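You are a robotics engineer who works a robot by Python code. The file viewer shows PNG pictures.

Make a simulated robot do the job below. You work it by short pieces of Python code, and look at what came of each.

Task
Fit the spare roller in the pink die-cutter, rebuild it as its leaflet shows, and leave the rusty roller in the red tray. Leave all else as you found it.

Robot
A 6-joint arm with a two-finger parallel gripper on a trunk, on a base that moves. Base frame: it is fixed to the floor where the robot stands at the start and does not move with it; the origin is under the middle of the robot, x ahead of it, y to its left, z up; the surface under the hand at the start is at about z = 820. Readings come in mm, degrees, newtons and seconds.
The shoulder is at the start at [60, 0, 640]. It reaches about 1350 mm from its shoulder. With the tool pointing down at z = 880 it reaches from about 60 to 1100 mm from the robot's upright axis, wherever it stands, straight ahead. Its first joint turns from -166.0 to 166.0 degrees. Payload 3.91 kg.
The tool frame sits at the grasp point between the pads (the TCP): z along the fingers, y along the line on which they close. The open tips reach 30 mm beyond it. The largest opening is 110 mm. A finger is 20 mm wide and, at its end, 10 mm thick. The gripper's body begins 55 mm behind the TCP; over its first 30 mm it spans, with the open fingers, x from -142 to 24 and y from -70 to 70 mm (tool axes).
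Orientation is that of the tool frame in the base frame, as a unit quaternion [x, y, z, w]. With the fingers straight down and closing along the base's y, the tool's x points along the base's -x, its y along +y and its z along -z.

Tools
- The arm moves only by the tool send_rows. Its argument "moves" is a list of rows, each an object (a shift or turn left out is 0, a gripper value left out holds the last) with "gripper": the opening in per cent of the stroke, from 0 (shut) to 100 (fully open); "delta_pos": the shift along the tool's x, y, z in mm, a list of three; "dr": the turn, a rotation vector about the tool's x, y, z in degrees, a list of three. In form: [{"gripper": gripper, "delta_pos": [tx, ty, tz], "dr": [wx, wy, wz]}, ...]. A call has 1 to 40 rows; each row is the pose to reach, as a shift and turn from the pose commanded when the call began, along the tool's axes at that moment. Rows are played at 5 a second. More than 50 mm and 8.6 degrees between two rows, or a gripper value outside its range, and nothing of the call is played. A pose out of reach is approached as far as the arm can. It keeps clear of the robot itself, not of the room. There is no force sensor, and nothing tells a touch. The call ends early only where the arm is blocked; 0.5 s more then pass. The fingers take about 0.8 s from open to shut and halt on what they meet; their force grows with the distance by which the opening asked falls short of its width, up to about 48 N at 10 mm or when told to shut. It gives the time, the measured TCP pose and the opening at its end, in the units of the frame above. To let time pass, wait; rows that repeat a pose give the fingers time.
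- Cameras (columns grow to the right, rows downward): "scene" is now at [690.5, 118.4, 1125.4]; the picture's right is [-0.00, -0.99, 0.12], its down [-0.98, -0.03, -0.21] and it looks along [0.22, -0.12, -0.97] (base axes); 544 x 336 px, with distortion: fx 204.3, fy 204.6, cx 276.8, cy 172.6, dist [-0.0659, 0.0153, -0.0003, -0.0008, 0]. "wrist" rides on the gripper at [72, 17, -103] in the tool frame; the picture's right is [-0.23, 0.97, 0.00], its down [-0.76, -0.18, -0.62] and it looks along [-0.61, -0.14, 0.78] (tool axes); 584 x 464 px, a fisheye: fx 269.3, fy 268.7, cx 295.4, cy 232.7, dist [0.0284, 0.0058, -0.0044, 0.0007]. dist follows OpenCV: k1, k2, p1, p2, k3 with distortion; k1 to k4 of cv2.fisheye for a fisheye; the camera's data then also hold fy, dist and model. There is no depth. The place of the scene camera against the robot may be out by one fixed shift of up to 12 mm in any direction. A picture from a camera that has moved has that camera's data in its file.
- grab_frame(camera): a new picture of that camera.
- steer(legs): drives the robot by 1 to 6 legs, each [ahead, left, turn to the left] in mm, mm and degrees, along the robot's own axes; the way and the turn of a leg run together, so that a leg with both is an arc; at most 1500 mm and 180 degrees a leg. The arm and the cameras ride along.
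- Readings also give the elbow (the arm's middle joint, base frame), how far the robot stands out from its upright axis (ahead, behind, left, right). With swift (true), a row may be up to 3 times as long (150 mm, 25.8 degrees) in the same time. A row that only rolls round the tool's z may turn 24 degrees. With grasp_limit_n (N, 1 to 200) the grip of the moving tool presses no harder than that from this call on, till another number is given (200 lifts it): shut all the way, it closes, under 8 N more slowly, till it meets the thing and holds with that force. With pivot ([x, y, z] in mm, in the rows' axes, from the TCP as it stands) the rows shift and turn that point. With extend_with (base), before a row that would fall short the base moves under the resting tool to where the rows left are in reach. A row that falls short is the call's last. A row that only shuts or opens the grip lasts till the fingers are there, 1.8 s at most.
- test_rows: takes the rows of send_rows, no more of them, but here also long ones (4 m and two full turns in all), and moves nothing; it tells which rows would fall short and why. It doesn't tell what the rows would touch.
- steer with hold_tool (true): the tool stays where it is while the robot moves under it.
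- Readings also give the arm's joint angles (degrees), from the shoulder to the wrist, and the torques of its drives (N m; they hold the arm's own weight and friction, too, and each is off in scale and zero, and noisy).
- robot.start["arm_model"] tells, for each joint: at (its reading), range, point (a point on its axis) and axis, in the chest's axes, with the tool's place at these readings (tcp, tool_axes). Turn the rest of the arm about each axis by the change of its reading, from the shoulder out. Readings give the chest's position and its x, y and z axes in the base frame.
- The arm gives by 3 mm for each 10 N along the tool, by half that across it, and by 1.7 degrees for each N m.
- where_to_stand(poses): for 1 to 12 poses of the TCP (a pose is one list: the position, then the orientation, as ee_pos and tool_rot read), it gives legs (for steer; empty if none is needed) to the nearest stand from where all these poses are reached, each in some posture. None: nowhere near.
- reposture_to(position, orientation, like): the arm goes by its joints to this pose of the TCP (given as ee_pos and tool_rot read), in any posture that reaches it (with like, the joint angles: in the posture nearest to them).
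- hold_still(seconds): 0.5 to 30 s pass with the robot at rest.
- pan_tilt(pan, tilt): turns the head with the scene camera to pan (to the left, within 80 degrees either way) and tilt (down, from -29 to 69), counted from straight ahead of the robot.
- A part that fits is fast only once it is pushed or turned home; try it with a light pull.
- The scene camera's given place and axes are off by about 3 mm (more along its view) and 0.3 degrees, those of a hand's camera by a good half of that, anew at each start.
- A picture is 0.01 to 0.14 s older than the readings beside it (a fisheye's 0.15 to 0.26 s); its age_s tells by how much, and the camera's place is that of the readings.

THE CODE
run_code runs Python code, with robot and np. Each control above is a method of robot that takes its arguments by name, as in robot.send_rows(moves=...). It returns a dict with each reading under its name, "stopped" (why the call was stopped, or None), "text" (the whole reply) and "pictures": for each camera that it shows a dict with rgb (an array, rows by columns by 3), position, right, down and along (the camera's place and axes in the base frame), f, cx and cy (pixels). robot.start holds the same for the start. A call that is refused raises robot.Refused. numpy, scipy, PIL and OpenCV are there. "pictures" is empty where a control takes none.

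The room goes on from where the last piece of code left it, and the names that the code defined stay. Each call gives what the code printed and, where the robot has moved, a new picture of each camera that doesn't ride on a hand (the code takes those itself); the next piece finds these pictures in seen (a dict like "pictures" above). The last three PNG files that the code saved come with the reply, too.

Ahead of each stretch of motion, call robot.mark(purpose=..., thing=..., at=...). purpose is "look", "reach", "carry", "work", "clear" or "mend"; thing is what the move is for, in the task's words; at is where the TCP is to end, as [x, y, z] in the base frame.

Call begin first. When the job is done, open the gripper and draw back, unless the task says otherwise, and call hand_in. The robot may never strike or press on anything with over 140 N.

Request:
begin()

```text
The code runs in /workdir/runs/start0.
clock: 0.0
ee_pos: [559.5, 129.7, 1089.4]
tool_rot: [0.0, 1.0, 0.001, 0.0]
opening: 110.0
joint angles: [-14.6, -7.6, 0.0, 96.0, 0.0, 91.6, 14.6]
joint torques: [-1.5, -16.55, -0.61, -21.16, -0.16, -0.05, 0.1]
elbow: [24.1, -10.4, 1235.4]
robot x, y, heading: [-0.9, 1.7, -0.2]
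stands out: [703.0, 305.0, 305.0, 305.0]
chest position: [61.7, -0.2, 639.1]
chest axes: [[1.0, 0.0, -0.0023], [0.0, 1.0, -0.0004], [0.0023, 0.0004, 1.0]]
head pan, tilt: [-6.8, -12.5]
at 0 s; pictures: scene
```

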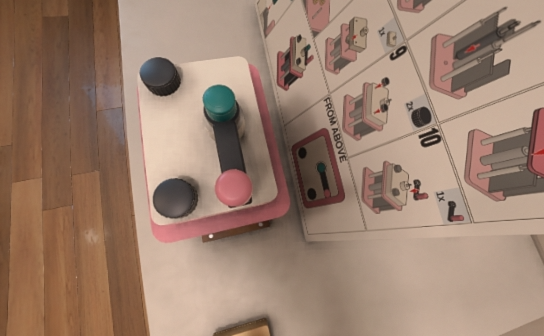

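```python
import json, os
from PIL import Image
s=robot.start
for k,v in s.items():
    if k!='pictures': print(k, v)
for k,v in s['pictures'].items():
    print(k,{a:(b if a!='rgb' else b.shape) for a,b in v.items()})
r=robot.grab_frame(camera='wrist')
print(r['text'])
w=r['pictures']['wrist']
print({a:(b if a!='rgb' else b.shape) for a,b in w.items()})
Image.fromarray(w['rgb']).resize((584*2,464*2),Image.LANCZOS).save('w0.png')
r=robot.grab_frame(camera='scene')
sc=r['pictures']['scene']
Image.fromarray(sc['rgb']).resize((544*3,336*3),Image.LANCZOS).save('s0.png')
print([m for m in dir(robot) if not m.startswith('_')])
```

```text
stopped None
text clock: 0.0
ee_pos: [559.5, 129.7, 1089.4]
tool_rot: [0.0, 1.0, 0.001, 0.0]
opening: 110.0
joint angles: [-14.6, -7.6, 0.0, 96.0, 0.0, 91.6, 14.6]
joint torques: [-1.5, -16.55, -0.61, -21.16, -0.16, -0.05, 0.1]
elbow: [24.1, -10.4, 1235.4]
robot x, y, heading: [-0.9, 1.7, -0.2]
stands out: [703.0, 305.0, 305.0, 305.0]
chest position: [61.7, -0.2, 639.1]
chest axes: [[1.0, 0.0, -0.0023], [0.0, 1.0, -0.0004], [0.0023, 0.0004, 1.0]]
head pan, tilt: [-6.8, -12.5]
clock 0.0
ee_pos [559.5, 129.7, 1089.4]
tool_rot [0.0, 1.0, 0.001, 0.0]
opening 110.0
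joint angles [-14.6, -7.6, 0.0, 96.0, 0.0, 91.6, 14.6]
joint torques [-1.5, -16.55, -0.61, -21.16, -0.16, -0.05, 0.1]
elbow [24.1, -10.4, 1235.4]
robot x, y, heading [-0.9, 1.7, -0.2]
stands out [703.0, 305.0, 305.0, 305.0]
chest position [61.7, -0.2, 639.1]
chest axes [[1.0, 0.0, -0.0023], [0.0, 1.0, -0.0004], [0.0023, 0.0004, 1.0]]
head pan, tilt [-6.8, -12.5]
arm_model {'at': [-14.58, -7.63, 0.0, 95.95, 0.04, 91.56, 14.59], 'range': [[-164.0, 164.0], [-84.0, 118.0], [0.0, 0.0], [2.0, 147.0], [-164.0, 164.0], [-115.0, 115.0], [-172.0, 172.0]], 'point': [[-1.1, -0.2, -149.3], [-1.5, -0.2, 0.7], [-24.8, -6.2, 176.9], [-34.7, -8.7, 594.3], [133.2, 35.0, 646.0], [493.2, 128.6, 657.8], [493.5, 128.7, 587.8]], 'axis': [[0.0023, 0.0004, -1.0], [-0.2517, 0.9678, -0.0002], [0.0, 0.0, 0.0], [-0.2517, 0.9678, -0.0002], [0.9673, 0.2515, 0.0317], [-0.2517, 0.9678, 0.0005], [0.0041, 0.0016, -1.0]], 'slides': [False, False, False, False, False, False, False], 'tcp': [494.0, 128.9, 452.8], 'tool_axes': [[-1.0, 0.0002, -0.0041], [0.0002, 1.0, 0.0016], [0.0041, 0.0016, -1.0]]}
scene {'position': array([ 690.5,  118.4, 1125.4]), 'right': array([-2.000e-04, -9.930e-01,  1.183e-01]), 'down': array([-0.9766, -0.0253, -0.2137]), 'along': array([ 0.2152, -0.1156, -0.9697]), 'f': 204.3, 'cx': 276.8, 'cy': 172.6, 'fy': 204.6, 'dist': array([-0.0659,  0.0153, -0.0003, -0.0008,  0.    ]), 'model': 'radial', 'age_s': 0.047, 'rgb': (336, 544, 3)}
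wrist {'position': array([ 486.4,  145.5, 1191.7]), 'right': array([2.282e-01, 9.736e-01, 7.000e-04]), 'down': array([ 0.7614, -0.1788,  0.6231]), 'along': array([ 0.6069, -0.1417, -0.7821]), 'f': 269.3, 'cx': 295.4, 'cy': 232.7, 'fy': 268.7, 'dist': array([ 0.0284,  0.0058, -0.0044,  0.0007]), 'model': 'fisheye', 'age_s': 0.237, 'rgb': (464, 584, 3)}
taken
{'position': array([ 486.4,  145.5, 1191.7]), 'right': array([2.282e-01, 9.736e-01, 7.000e-04]), 'down': array([ 0.7614, -0.1788,  0.6231]), 'along': array([ 0.6069, -0.1417, -0.7821]), 'f': 269.3, 'cx': 295.4, 'cy': 232.7, 'fy': 268.7, 'dist': array([ 0.0284,  0.0058, -0.0044,  0.0007]), 'model': 'fisheye', 'age_s': 0.237, 'rgb': (464, 584, 3)}
['Refused', 'start']
at 0 s; pictures: w0.png, s0.png
```

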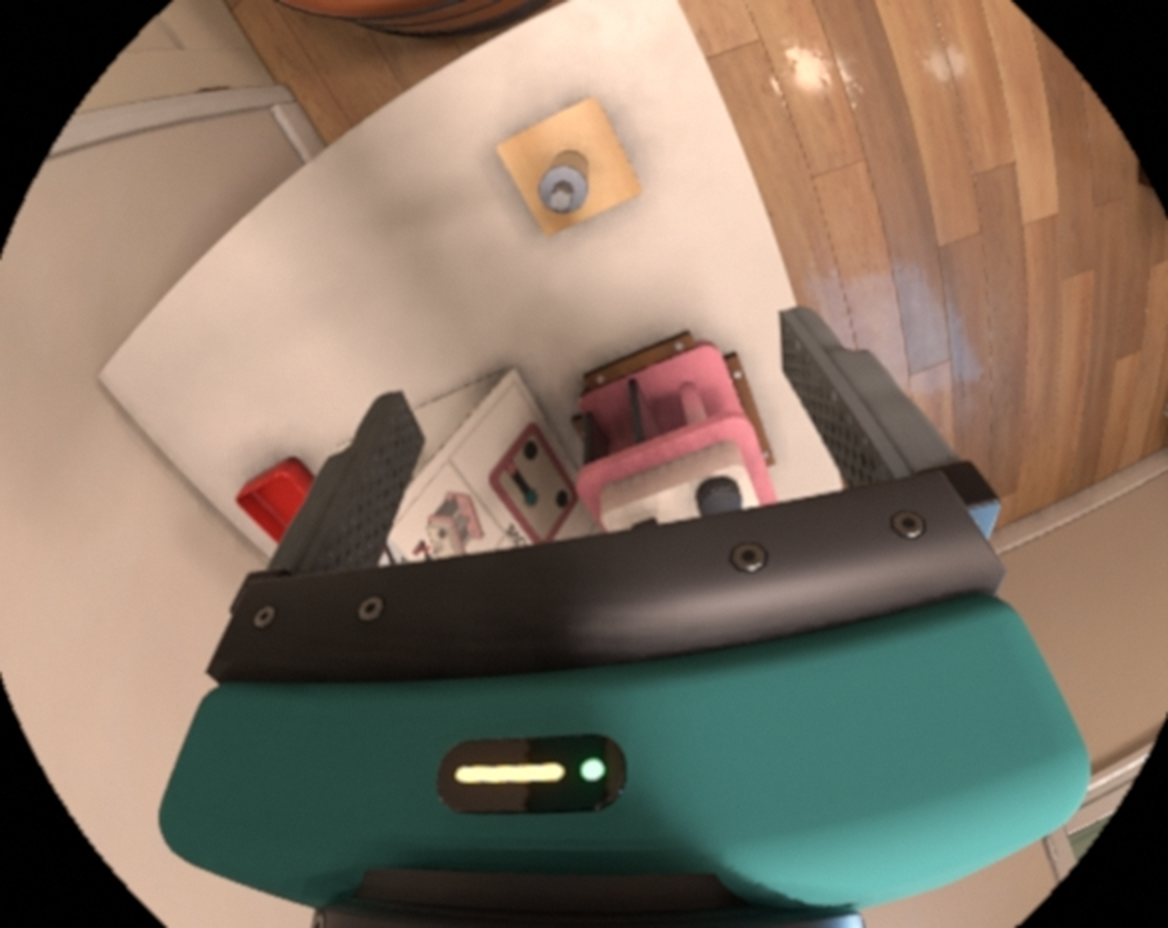

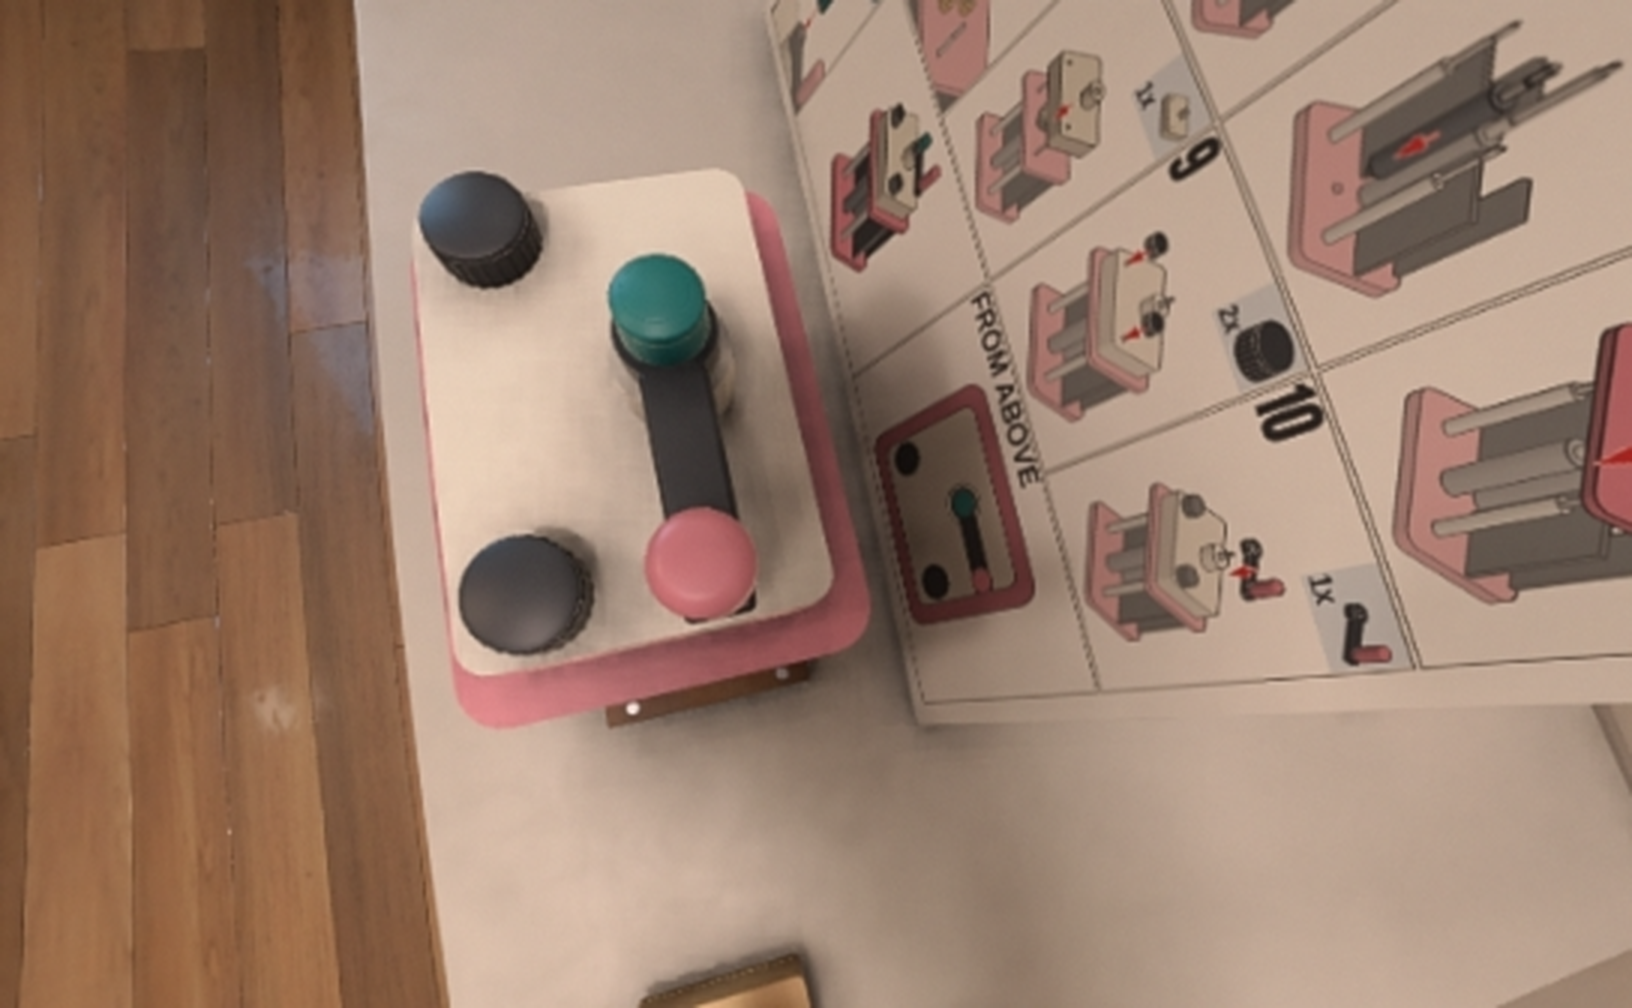

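```python
robot.mark(purpose="look", thing="leaflet", at=[559.5,129.7,1089.4])
r=robot.pan_tilt(pan=-40, tilt=-29)
print(r['text'])
def info(p): return {a:(np.round(b,4) if isinstance(b,np.ndarray) and a!='rgb' else b) for a,b in p.items() if a!='rgb'}
def save(p,name,k=3,box=None):
    im=Image.fromarray(p['rgb'])
    if box: im=im.crop(box)
    im.resize((int(im.width*k),int(im.height*k)),Image.LANCZOS).save(name)
pics={'s0':sc,'w0':w}
p=robot.grab_frame(camera='scene')['pictures']['scene']; pics['s1']=p
print(info(p)); save(p,'s1.png')
```

```text
clock: 1.4
ee_pos: [559.6, 130.1, 1089.3]
tool_rot: [0.0, 1.0, 0.0, -0.001]
opening: 110.0
joint angles: [-14.6, -7.6, 0.0, 95.9, 0.0, 91.6, 14.6]
joint torques: [-1.55, -15.48, -1.03, -20.94, -0.15, -0.11, 0.01]
elbow: [29.6, -7.1, 1232.1]
robot x, y, heading: [-0.9, 1.7, -0.2]
stands out: [722.0, 305.0, 305.0, 305.0]
chest position: [61.7, -0.2, 639.1]
chest axes: [[1.0, 0.0, -0.0023], [0.0, 1.0, -0.0004], [0.0023, 0.0004, 1.0]]
head pan, tilt: [-40.1, -28.7]
{'position': array([ 715.2,   80.1, 1159.4]), 'right': array([ 7.000e-04, -7.656e-01,  6.434e-01]), 'down': array([-0.8779, -0.3085, -0.3661]), 'along': array([ 0.4788, -0.5646, -0.6723]), 'f': 204.3, 'cx': 276.8, 'cy': 172.6, 'fy': 204.6, 'dist': array([-0.0659,  0.0153, -0.0003, -0.0008,  0.    ]), 'model': 'radial', 'age_s': 0.032}
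at 1 s; pictures: scene, s1.png
```

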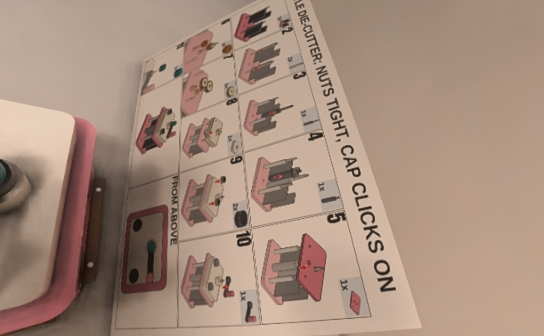

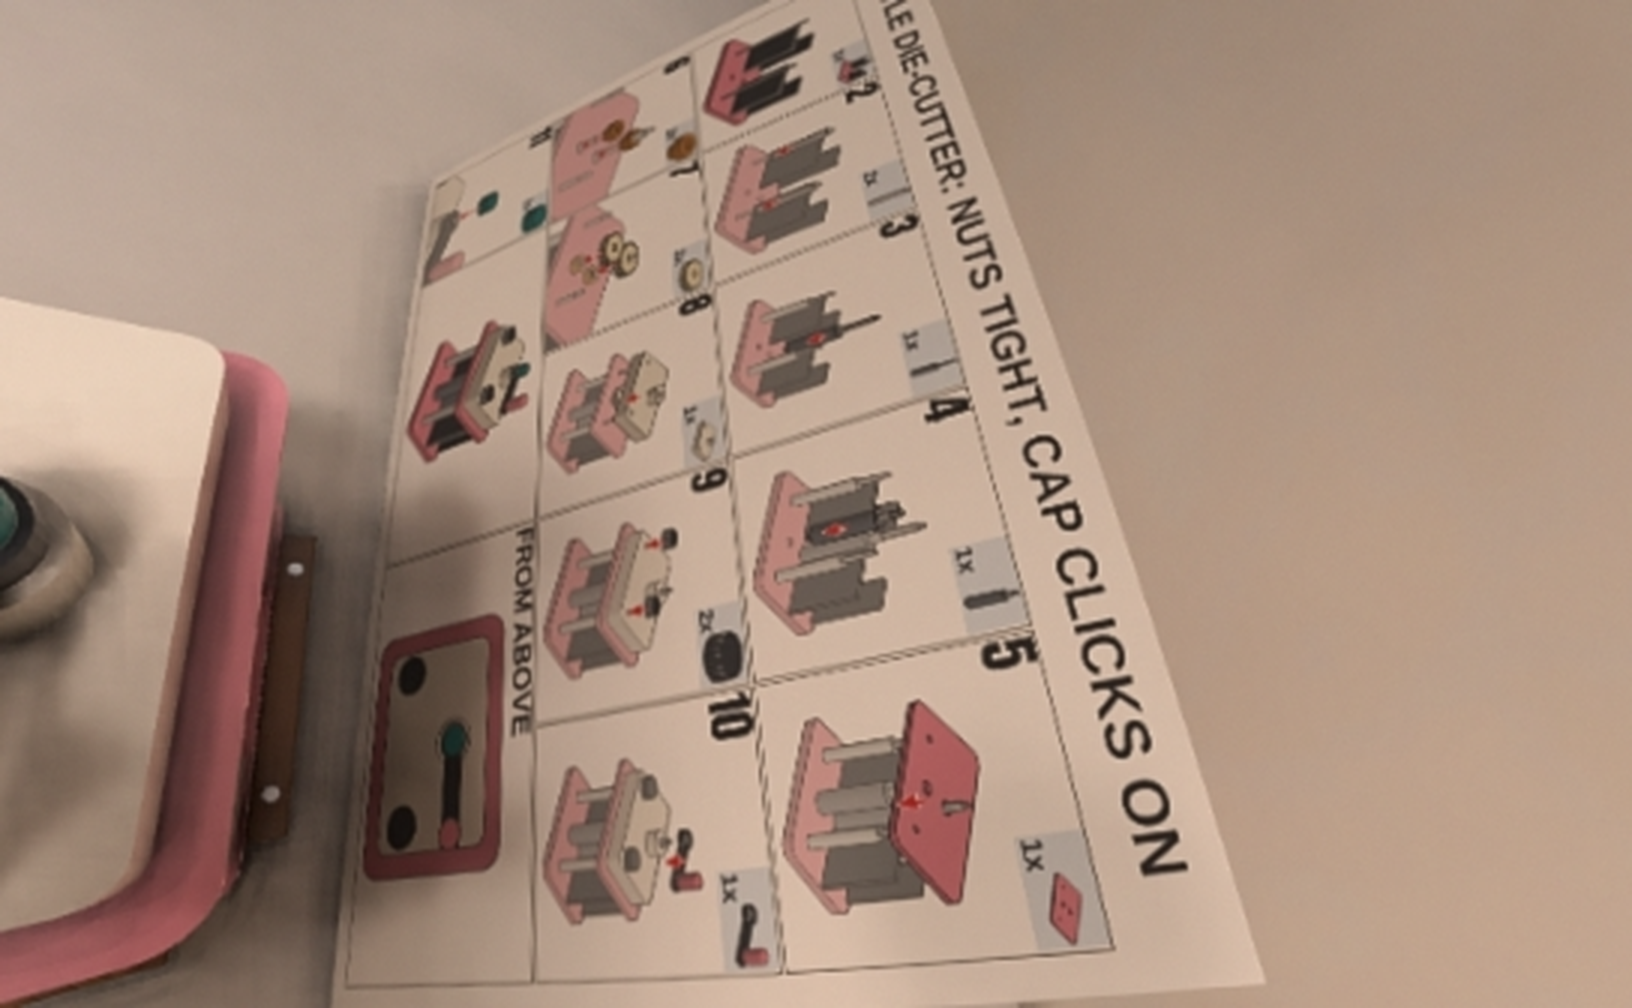

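```python
import cv2
from scipy.spatial.transform import Rotation as Rot
def camR(p): return np.stack([p['right'],p['down'],p['along']],1)  # cam->base
def Kmat(p): return np.array([[p['f'],0,p['cx']],[0,p['fy'],p['cy']],[0,0,1.]])
def proj(p,P):
    P=np.asarray(P,float); sh=P.shape[:-1]; P=P.reshape(-1,3)
    c=(P-p['position'])@camR(p); d=p['dist']
    if p['model']=='fisheye':
        r=np.hypot(c[:,0],c[:,1]); th=np.arctan2(r,c[:,2])
        td=th*(1+d[0]*th**2+d[1]*th**4+d[2]*th**6+d[3]*th**8)
        s=td/np.maximum(r,1e-9); x=c[:,0]*s; y=c[:,1]*s
    else:
        z=np.where(c[:,2]>1e-6,c[:,2],np.nan)
        a=c[:,0]/z; b=c[:,1]/z; r2=a*a+b*b
        k=1+d[0]*r2+d[1]*r2**2+d[4]*r2**3
        x=a*k+2*d[2]*a*b+d[3]*(r2+2*a*a); y=b*k+d[2]*(r2+2*b*b)+2*d[3]*a*b
    return np.stack([p['f']*x+p['cx'],p['fy']*y+p['cy']],1).reshape(sh+(2,))
def ray(p,uv):
    u,v=uv; x=(u-p['cx'])/p['f']; y=(v-p['cy'])/p['fy']; d=p['dist']
    if p['model']=='fisheye':
        td=np.hypot(x,y); th=td
        for i in range(30): th=td/(1+d[0]*th**2+d[1]*th**4+d[2]*th**6+d[3]*th**8)
        c=np.array([x/max(td,1e-9)*np.sin(th),y/max(td,1e-9)*np.sin(th),np.cos(th)])
    else:
        a,b=x,y
        for i in range(50):
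            r2=a*a+b*b;k=1+d[0]*r2+d[1]*r2**2+d[4]*r2**3
            a,b=(x-2*d[2]*a*b-d[3]*(r2+2*a*a))/k,(y-d[2]*(r2+2*b*b)-2*d[3]*a*b)/k
        c=np.array([a,b,1.]); c/=np.linalg.norm(c)
    r=camR(p)@c
    return r/np.linalg.norm(r)
def onz(p,uv,z):
    r=ray(p,uv); return p['position']+r*(z-p['position'][2])/r[2]
def tri(obs):
    A=np.zeros((3,3));b=np.zeros(3)
    for p,uv in obs:
        r=ray(p,uv);M=np.eye(3)-np.outer(r,r);A+=M;b+=M@p['position']
    X=np.linalg.solve(A,b)
    return np.round(X,1),[np.round(proj(p,X)-np.array(uv),1) for p,uv in obs]
def up(uv,k=3,o=(0,0)): return ((uv[0]+.5)/k-.5+o[0],(uv[1]+.5)/k-.5+o[1])
s0,s1=pics['s0'],pics['s1']
L=[]
for a,b in [((924,702),(347,986)),((1098,690),(533,982)),((1420,667),(783,972)),((1316,370),(754,685)),((1220,122),(730,458)),((1044,472),(535,723)),((852,374),(387,566))]:
    X=tri([(s0,up(a)),(s1,up(b))]);print(X);L.append(X[0])
L=np.array(L); c=L.mean(0); n=np.linalg.svd(L-c)[2][2]; print(c,n)
```

```text
(array([669.4,  46.3, 859.7]), [array([0.2, 0.4]), array([-0.1, -0.6])])
(array([677.6,   6.4, 931.3]), [array([0.4, 0.6]), array([-0.2, -0.8])])
(array([ 685.6,  -34.1, 1003.8]), [array([0.2, 0.3]), array([-0.1, -0.3])])
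(array([ 759.3,  -20.7, 1003.1]), [array([0.3, 0.3]), array([-0.1, -0.3])])
(array([ 833.3,   -5. , 1004.2]), [array([-0.1, -0.2]), array([0.1, 0.2])])
(array([751.9,  20.7, 932.4]), [array([0., 0.]), array([-0., -0.])])
(array([818.9,  76.5, 860.8]), [array([0.4, 0.4]), array([-0.3, -0.6])])
[742.28571429  12.87142857 942.18571429] [ 0.17144468 -0.84903029 -0.49975422]
at 1 s; pictures: none, as the robot has not moved
```

```python
eu=(L[0]-L[6]); eu[2]=0; eu/=np.linalg.norm(eu)
n=n/np.linalg.norm(n); eu=eu-n*(eu@n); eu/=np.linalg.norm(eu)
ev=np.cross(n,eu); ev*=np.sign(ev[2])
def warp(p,o,eu,ev,ur,vr,k):
    us=np.arange(ur[0],ur[1],1/k); vs=np.arange(vr[1],vr[0],-1/k)
    U,V=np.meshgrid(us,vs); P=o+U[...,None]*eu+V[...,None]*ev
    uv=np.nan_to_num(proj(p,P),nan=-10).astype(np.float32)
    return cv2.remap(p['rgb'],uv[...,0],uv[...,1],cv2.INTER_LANCZOS4)
LO=L[0];Leu=eu;Lev=ev
Image.fromarray(warp(s1,LO,eu,ev,(-400,15),(-10,290),4)).save('leaf1.png')
Image.fromarray(warp(s0,LO,eu,ev,(-400,15),(-10,290),4)).save('leaf0.png')
print(eu,ev)
```

```text
[-9.80211536e-01 -1.97952884e-01  3.18982754e-05] [ 0.09895487 -0.48985938  0.86616726]
at 1 s; pictures: leaf1.png, leaf0.png
```

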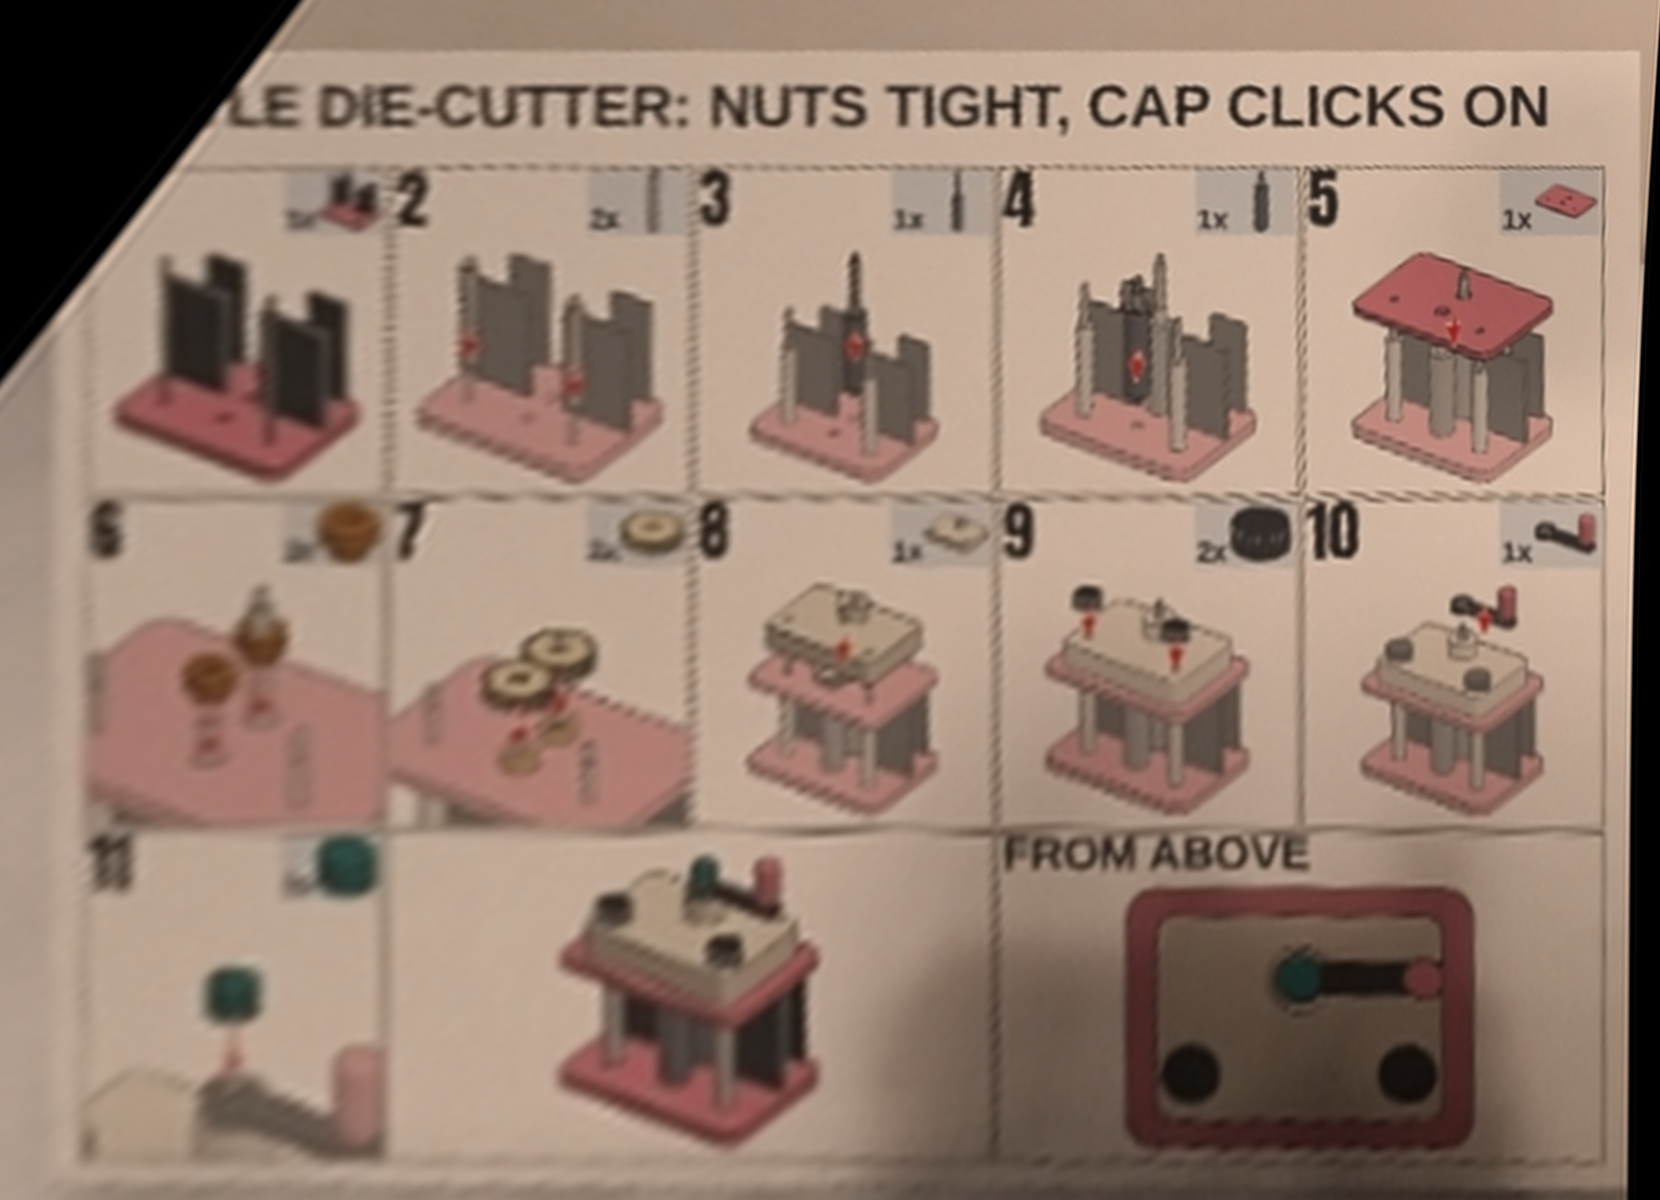

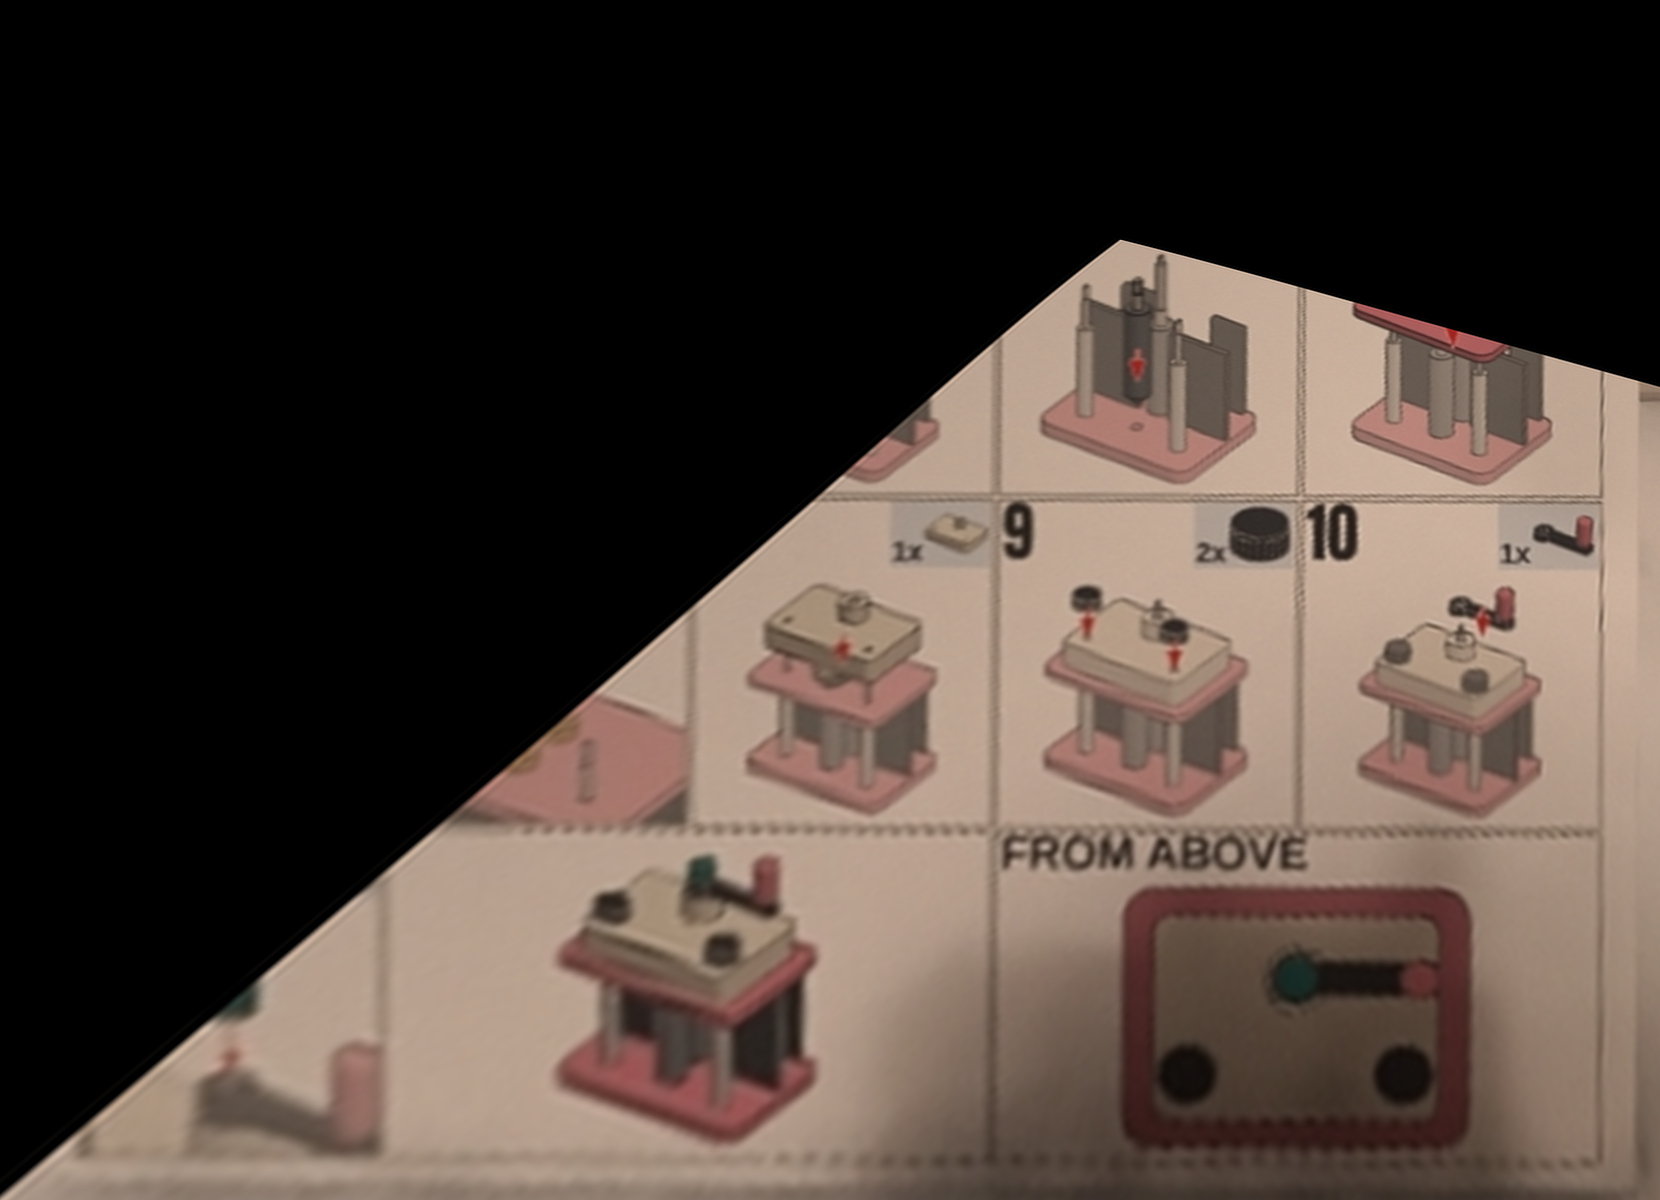

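```python
robot.mark(purpose="look", thing="spare roller", at=[559.5,129.7,1089.4])
r=robot.pan_tilt(pan=0, tilt=35)
print(r['text'])
p=robot.grab_frame(camera='scene')['pictures']['scene']; pics['s2']=p
print(info(p)); save(p,'s2.png')
```

```text
clock: 3.1
ee_pos: [559.6, 130.1, 1089.3]
tool_rot: [0.0, 1.0, 0.0, -0.001]
opening: 110.0
joint angles: [-14.6, -7.6, 0.0, 95.9, 0.0, 91.6, 14.6]
joint torques: [-1.45, -16.24, -0.17, -20.96, -0.13, -0.12, 0.06]
elbow: [29.6, -7.1, 1232.1]
robot x, y, heading: [-0.9, 1.7, -0.2]
stands out: [670.0, 305.0, 305.0, 305.0]
chest position: [61.7, -0.2, 639.1]
chest axes: [[1.0, 0.0, -0.0023], [0.0, 1.0, -0.0004], [0.0023, 0.0004, 1.0]]
head pan, tilt: [-3.2, 30.1]
cut short: leg 1
{'position': array([ 614.8,  124.5, 1118.2]), 'right': array([-1.000e-04, -9.985e-01,  5.450e-02]), 'down': array([-0.8648,  0.0275,  0.5013]), 'along': array([-0.5021, -0.0471, -0.8635]), 'f': 204.3, 'cx': 276.8, 'cy': 172.6, 'fy': 204.6, 'dist': array([-0.0659,  0.0153, -0.0003, -0.0008,  0.    ]), 'model': 'radial', 'age_s': 0.041}
at 3 s; pictures: scene, s2.png
```

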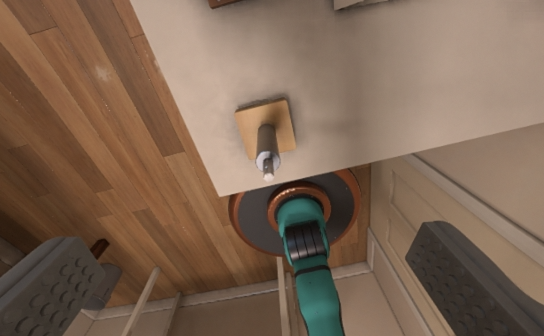

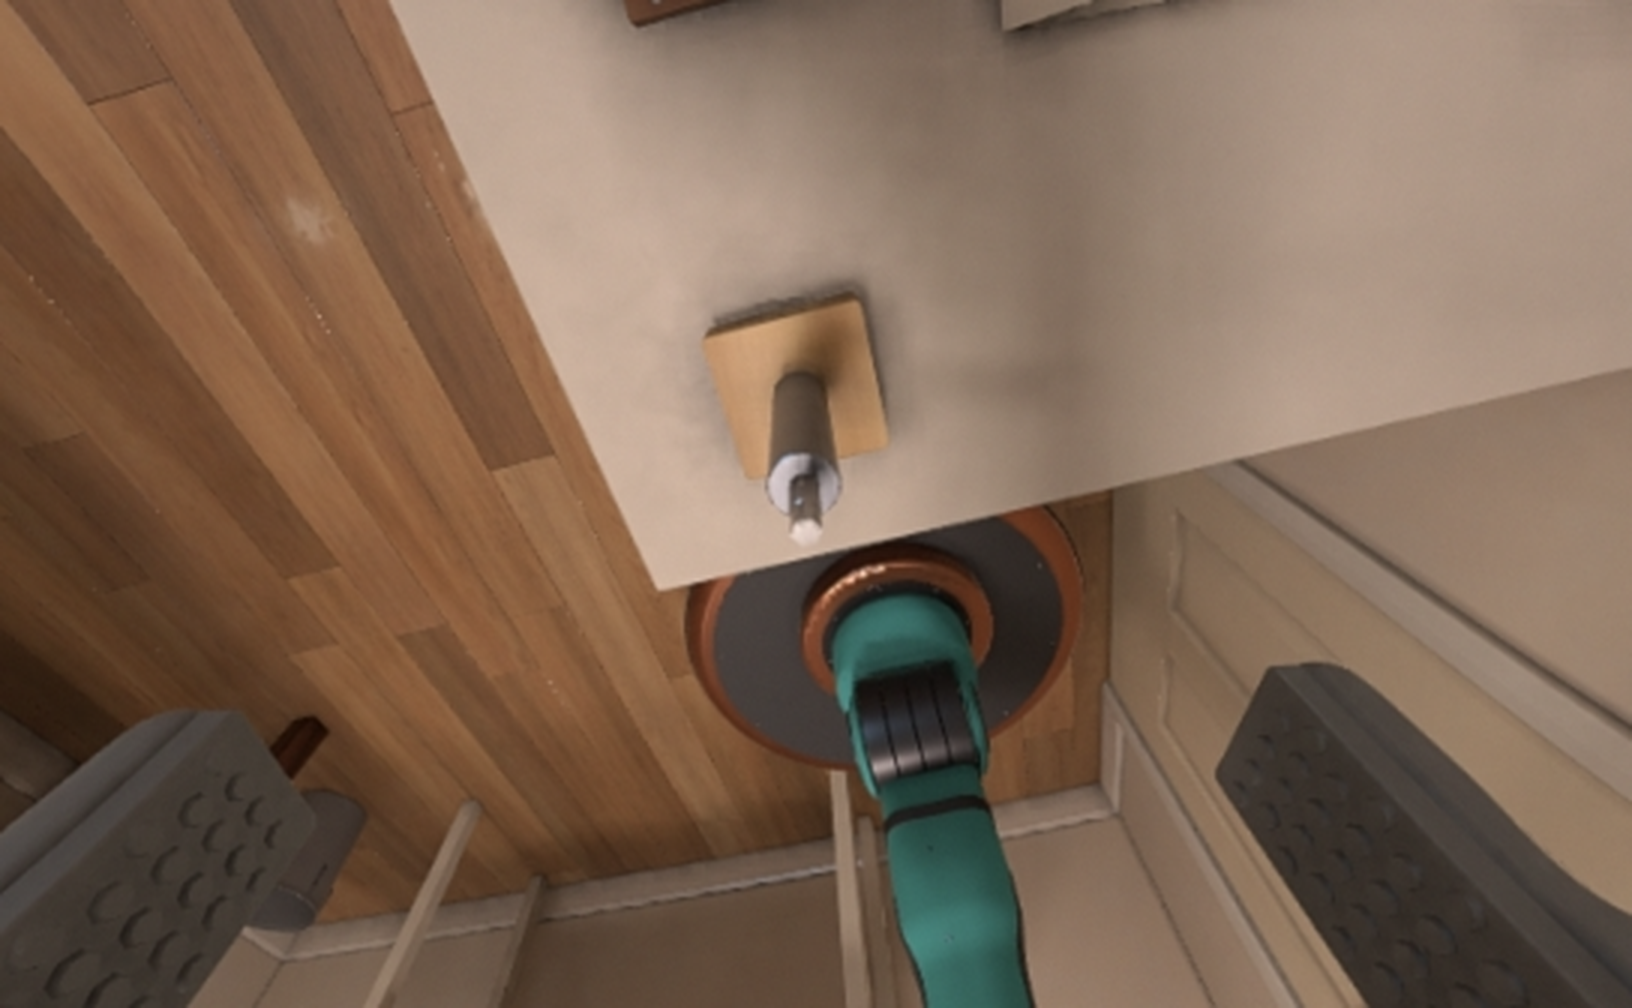

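```python
s2=pics['s2']; w0=pics['w0']
# table corner, block corners, spare top
print(tri([(s2,up((805,530))),(w0,up((560,199),2))]))
print(tri([(s2,up((804,485))),(w0,up((563,189),2))]))
for a,b,c_ in [((704,333),(641,190),(637,1003)),((858,291),(553,236),(803,958))]:
    print(tri([(s2,up(a)),(w0,up(b,2)),(s0,up(c_))]))
for a,b in [((889,446),(497,151)),((746,477),(596,98))]:
    print(tri([(s2,up(a)),(w0,up(b,2))]))
print('screws',tri([(s0,up((633,708))),(w0,up((680,345),2))]),tri([(s0,up((783,673))),(w0,up((601,378),2))]))
def top(p,z,xr,yr,k=2):
    # x up, y left
    return warp(p,np.array([0,0,z]),np.array([0,-1.,0]),np.array([1.,0,0]),(-yr[1],-yr[0]),xr,k)
def grid(im,xr,yr,k,step=100):
    im=im.copy()
    for x in range(int(np.ceil(xr[0]/step)*step),int(xr[1]),step):
        r_=int((xr[1]-x)*k); cv2.line(im,(0,r_),(im.shape[1],r_),(0,255,255),1); cv2.putText(im,str(x),(2,r_-2),0,0.45,(0,255,255),1)
    for y in range(int(np.ceil(yr[0]/step)*step),int(yr[1]),step):
        c=int((yr[1]-y)*k); cv2.line(im,(c,0),(c,im.shape[0]),(0,255,255),1); cv2.putText(im,str(y),(c+2,12),0,0.45,(0,255,255),1)
    return im
xr=(250,1250);yr=(-700,400)
Image.fromarray(grid(top(w0,820,xr,yr,1),xr,yr,1)).save('tw.png')
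Image.fromarray(grid(top(s2,820,xr,yr,1),xr,yr,1)).save('ts.png')
```

```text
(array([523.2, 123.9, 966.7]), [array([-0.1,  0. ]), array([-0.1,  0. ])])
(array([523.5, 123.8, 938.7]), [array([-0.1,  0. ]), array([-0.1,  0. ])])
(array([549.9, 164.4, 841.8]), [array([1.2, 0.7]), array([1.1, 0.3]), array([-0. , -0.4])])
(array([566.5,  98.9, 844.8]), [array([-0.6,  1.4]), array([-2.1,  1. ]), array([-1.7, -1.2])])
(array([502.3,  84.6, 859.4]), [array([-0.6, -0. ]), array([-0.7,  0.2])])
(array([486.4, 149.6, 856.4]), [array([0.8, 0.1]), array([ 0.9, -0. ])])
screws (array([666.3, 171.1, 838. ]), [array([1. , 0.2]), array([0.9, 0.1])]) (array([681.8, 106.8, 835.5]), [array([-0.4, -0. ]), array([-0.4,  0.1])])
at 3 s; pictures: tw.png, ts.png
```

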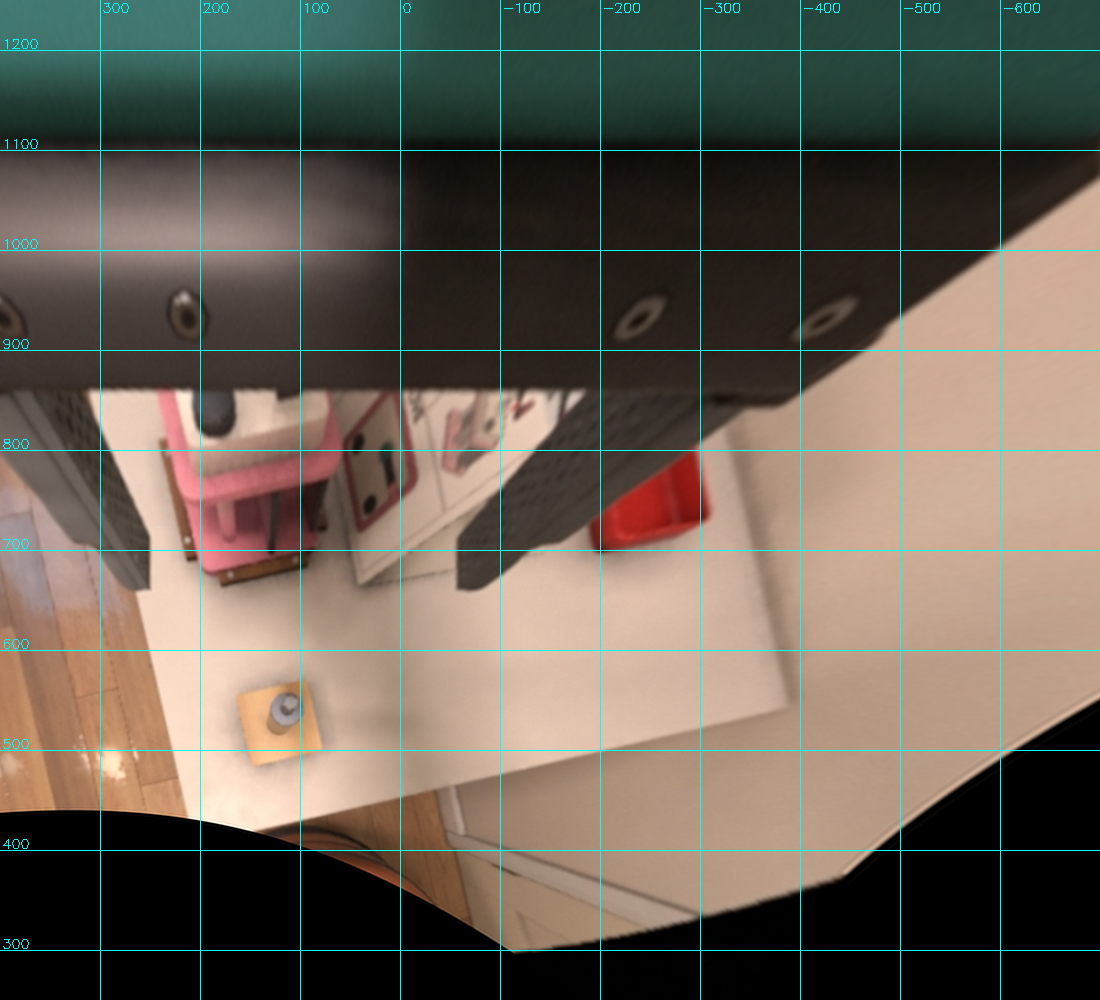

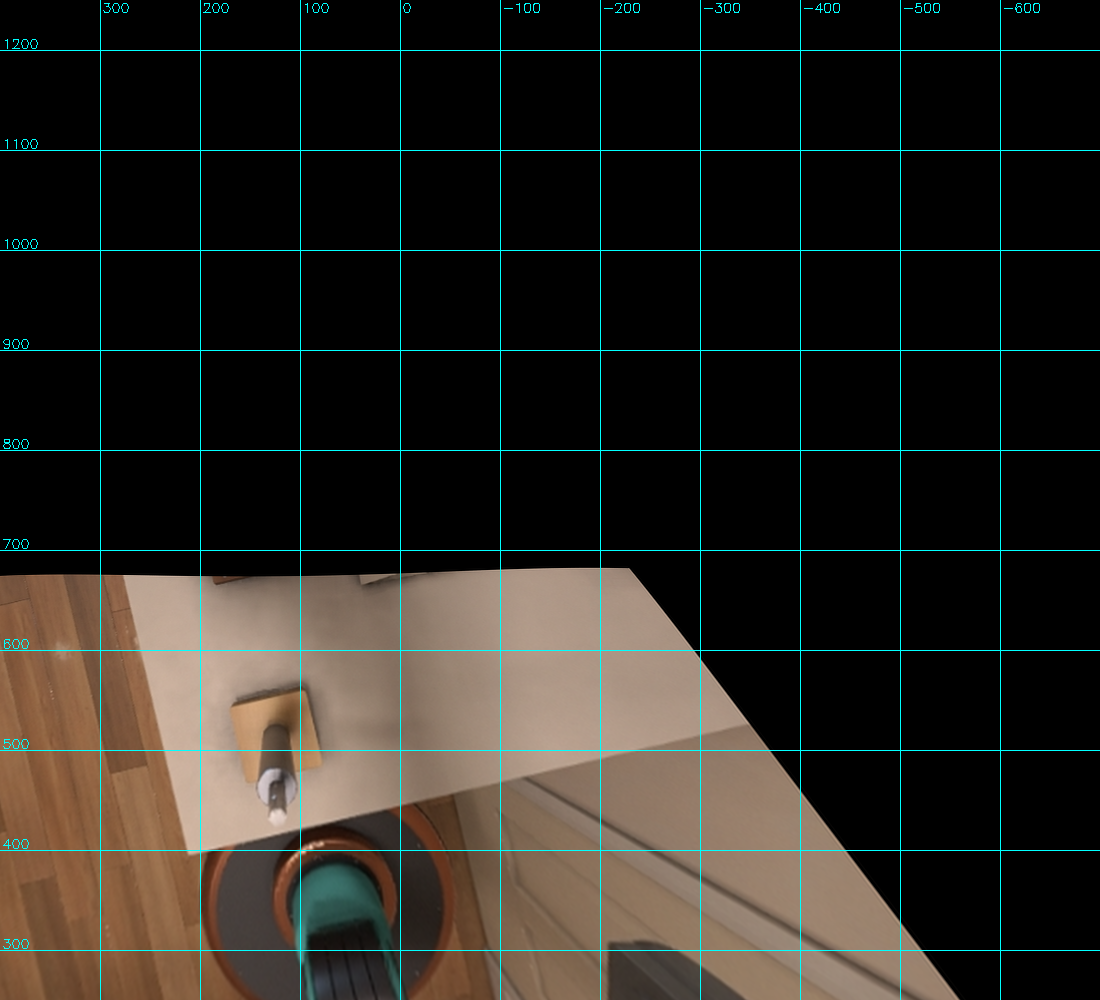

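```python
save(w0,'a.png',6,(270,150,410,280))
save(s0,'b.png',5,(120,40,320,260))
print('nut',tri([(s0,up((523,593))),(w0,up((718,492),2))]))
print('cover corner',tri([(s0,up((828,590))),(s1,up((135,885)))]))
print('cover corner far',tri([(s0,up((738,174))),(s1,up((215,350)))]))
print('plate corner',tri([(s0,up((862,640))),(s1,up((205,925)))]))
print('plate corner far',tri([(s0,up((768,198))),(s1,up((277,370)))]))
```

```text
nut (array([704.1, 174.8, 960.6]), [array([5.5, 1.8]), array([3.4, 1. ])])
cover corner (array([706.1,  99.9, 966.6]), [array([0.6, 0.8]), array([-0.5, -1.2])])
cover corner far (array([817.9, 127.5, 983.6]), [array([-0.4, -0.5]), array([0.4, 0.6])])
plate corner (array([695.1,  87. , 938.4]), [array([-0.3, -0.6]), array([0.2, 0.9])])
plate corner far (array([832.3, 119.6, 959. ]), [array([-0.8, -1. ]), array([0.8, 1.3])])
at 3 s; pictures: a.png, b.png
```

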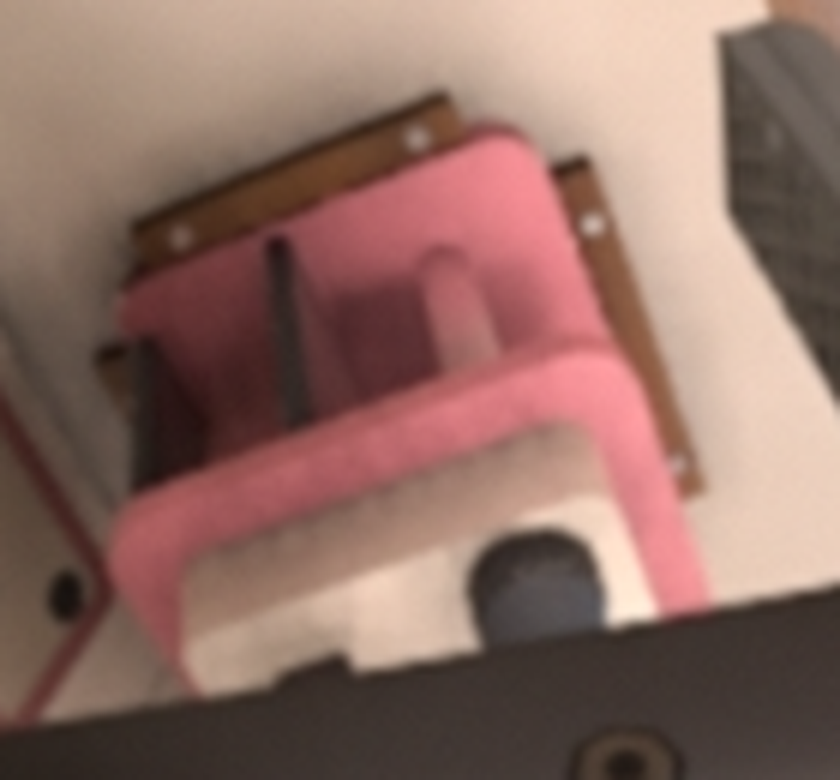

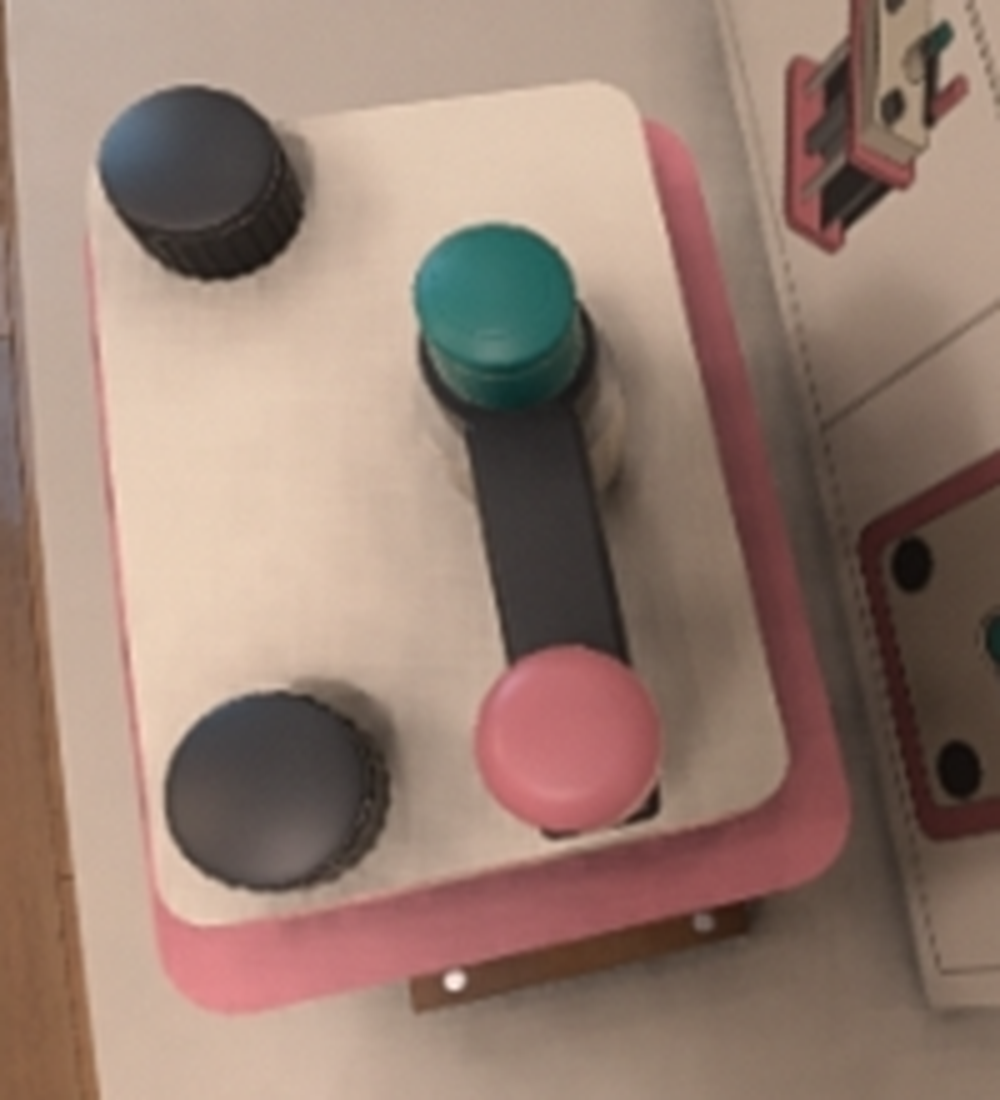

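```python
from scipy.spatial.transform import Slerp
R0=np.diag([-1.,1,-1])
def RY(yaw): return Rot.from_euler('z',yaw,degrees=True).as_matrix()@R0
def yawof(R): return np.degrees(np.arctan2(-R[1,0],-R[0,0]))
class S: pass
st=S(); st.p=np.array([559.6,130.1,1089.3]); st.R=RY(0); st.g=100.; st.r=r; st.log=[]
def meas(r=None):
    r=r or st.r
    return np.array(r['ee_pos']),Rot.from_quat(r['tool_rot']).as_matrix()
def rep(r=None,tag=''):
    r=r or st.r; p,R=meas(r)
    e=Rot.from_matrix(R@st.R.T).as_rotvec(degrees=True)
    print(tag,'t',r['clock'],'pos',p,'err',np.round(p-st.p,1),'yaw %.1f'%yawof(R),'rerr',np.round(e,2),'open',r['opening'],'j7',r['joint angles'][6],'tq',r['joint torques'],'STOP '+str(r['stopped']) if r['stopped'] else '')
def mkrows(poses):
    return [{'gripper':float(g),'delta_pos':[float(x) for x in st.R.T@(p-st.p)],'dr':[float(x) for x in Rot.from_matrix(st.R.T@R).as_rotvec(degrees=True)]} for p,R,g in poses]
def send(poses,quiet=False,**kw):
    for i in range(0,len(poses),40):
        ch=poses[i:i+40]
        r=robot.send_rows(moves=mkrows(ch),**kw); st.r=r
        st.p,st.R,st.g=np.array(ch[-1][0],float),ch[-1][1],ch[-1][2]
        st.log.append((st.p.copy(),st.R.copy(),st.g,{k:v for k,v in r.items() if k not in('pictures','text')}))
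        if r['stopped'] or 'short' in r['text']:
            print(r['text']); rep(); raise RuntimeError('stopped')
    if not quiet: rep()
    return r
def path(wps,v=40,w=8,blend=25,vend=None,acc=15):
    # wps: (pos,R or yaw,grip mm or None); rounded corners, eased ends
    P=[st.p.copy()];Rs=[st.R];G=[st.g]
    for p,R,g in wps:
        P.append(np.array(p,float)); Rs.append(Rs[-1] if R is None else (RY(R) if np.isscalar(R) else R)); G.append(G[-1] if g is None else g/1.1)
    n=len(P); Ls=[]
    for i in range(n-1):
        ang=np.degrees(Rot.from_matrix(Rs[i].T@Rs[i+1]).magnitude())
        Ls.append(max(np.linalg.norm(P[i+1]-P[i]),ang*v/w,1e-3))
    cum=np.r_[0,np.cumsum(Ls)]; sl=Slerp(cum,Rot.from_matrix(np.array(Rs))); P=np.array(P)
    lin=lambda s:np.array([np.interp(s,cum,P[:,k]) for k in range(3)])
    def pos(s):
        for i in range(1,n-1):
            b=min(blend,Ls[i-1]/2,Ls[i]/2)
            if abs(s-cum[i])<b:
                t=(s-cum[i]+b)/(2*b); return (1-t)**2*lin(cum[i]-b)+2*t*(1-t)*P[i]+t*t*lin(cum[i]+b)
        return lin(s)
    T=cum[-1]; a=min(acc,v); N=1
    while True:
        d=np.array([min(v,a*(i+1),(vend or a)*(N-i)) for i in range(N)],float)
        if d.sum()>=T: break
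        N+=1
    ss=np.minimum(np.cumsum(d)*T/d.sum(),T)
    return [(pos(s),sl(s).as_matrix(),float(np.interp(s,cum,G))) for s in ss]
def go(wps,quiet=False,kw={},**k): return send(path(wps,**k),quiet,**kw)
def snap(name,cams=('scene','wrist'),show=True):
    out=[]
    for c in cams:
        p=robot.grab_frame(camera=c)['pictures'][c]; p['tcp']=meas(); p['cmd']=(st.p.copy(),st.R.copy()); p['head']=tuple(st.r['head pan, tilt']); p['open']=st.r['opening']
        pics[c[0]+name]=p; out.append(p)
        if show: save(p,c[0]+'.png',3 if c=='scene' else 2)
    return out
robot.mark(purpose="reach", thing="cap", at=[750,145,1100])
st.r=robot.pan_tilt(pan=0, tilt=22); print(st.r['head pan, tilt'])
snap('3',show=False)
go([((670,138,1105),8,75)])
a,b=snap('4')
for q in (pics['s3'],a,pics['w3'],b):
    p,R=q['tcp']; print(np.round(R.T@(q['position']-p),2),np.round(R.T@camR(q),4).T.tolist())
```

```text
[-0.1, 22.1]
 t 6.5 pos [ 669.8  135.9 1107.4] err [-0.2 -2.1  2.4] yaw 7.9 rerr [ 0.    0.   -0.09] open 74.9 j7 4.7 tq [-1.64, -26.76, -0.4, -20.86, -0.17, -0.07, 0.04] 
[-69.45  -0.2  -25.74] [[0.0003, -1.0, -0.0011], [0.9269, 0.0007, -0.3755], [0.3755, -0.0009, 0.9269]]
[-69.51   0.34 -26.2 ] [[-0.0008, -1.0, -0.0019], [0.9259, -0.0001, -0.3777], [0.3777, -0.0021, 0.9259]]
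[  73.2    15.8  -102.15] [[-0.2283, 0.9736, -0.0006], [-0.7608, -0.1786, -0.624], [-0.6077, -0.1421, 0.7814]]
[  72.73   16.47 -103.7 ] [[-0.2279, 0.9737, 0.0012], [-0.7632, -0.1778, -0.6213], [-0.6046, -0.1425, 0.7836]]
at 7 s; pictures: scene, s.png, w.png
```

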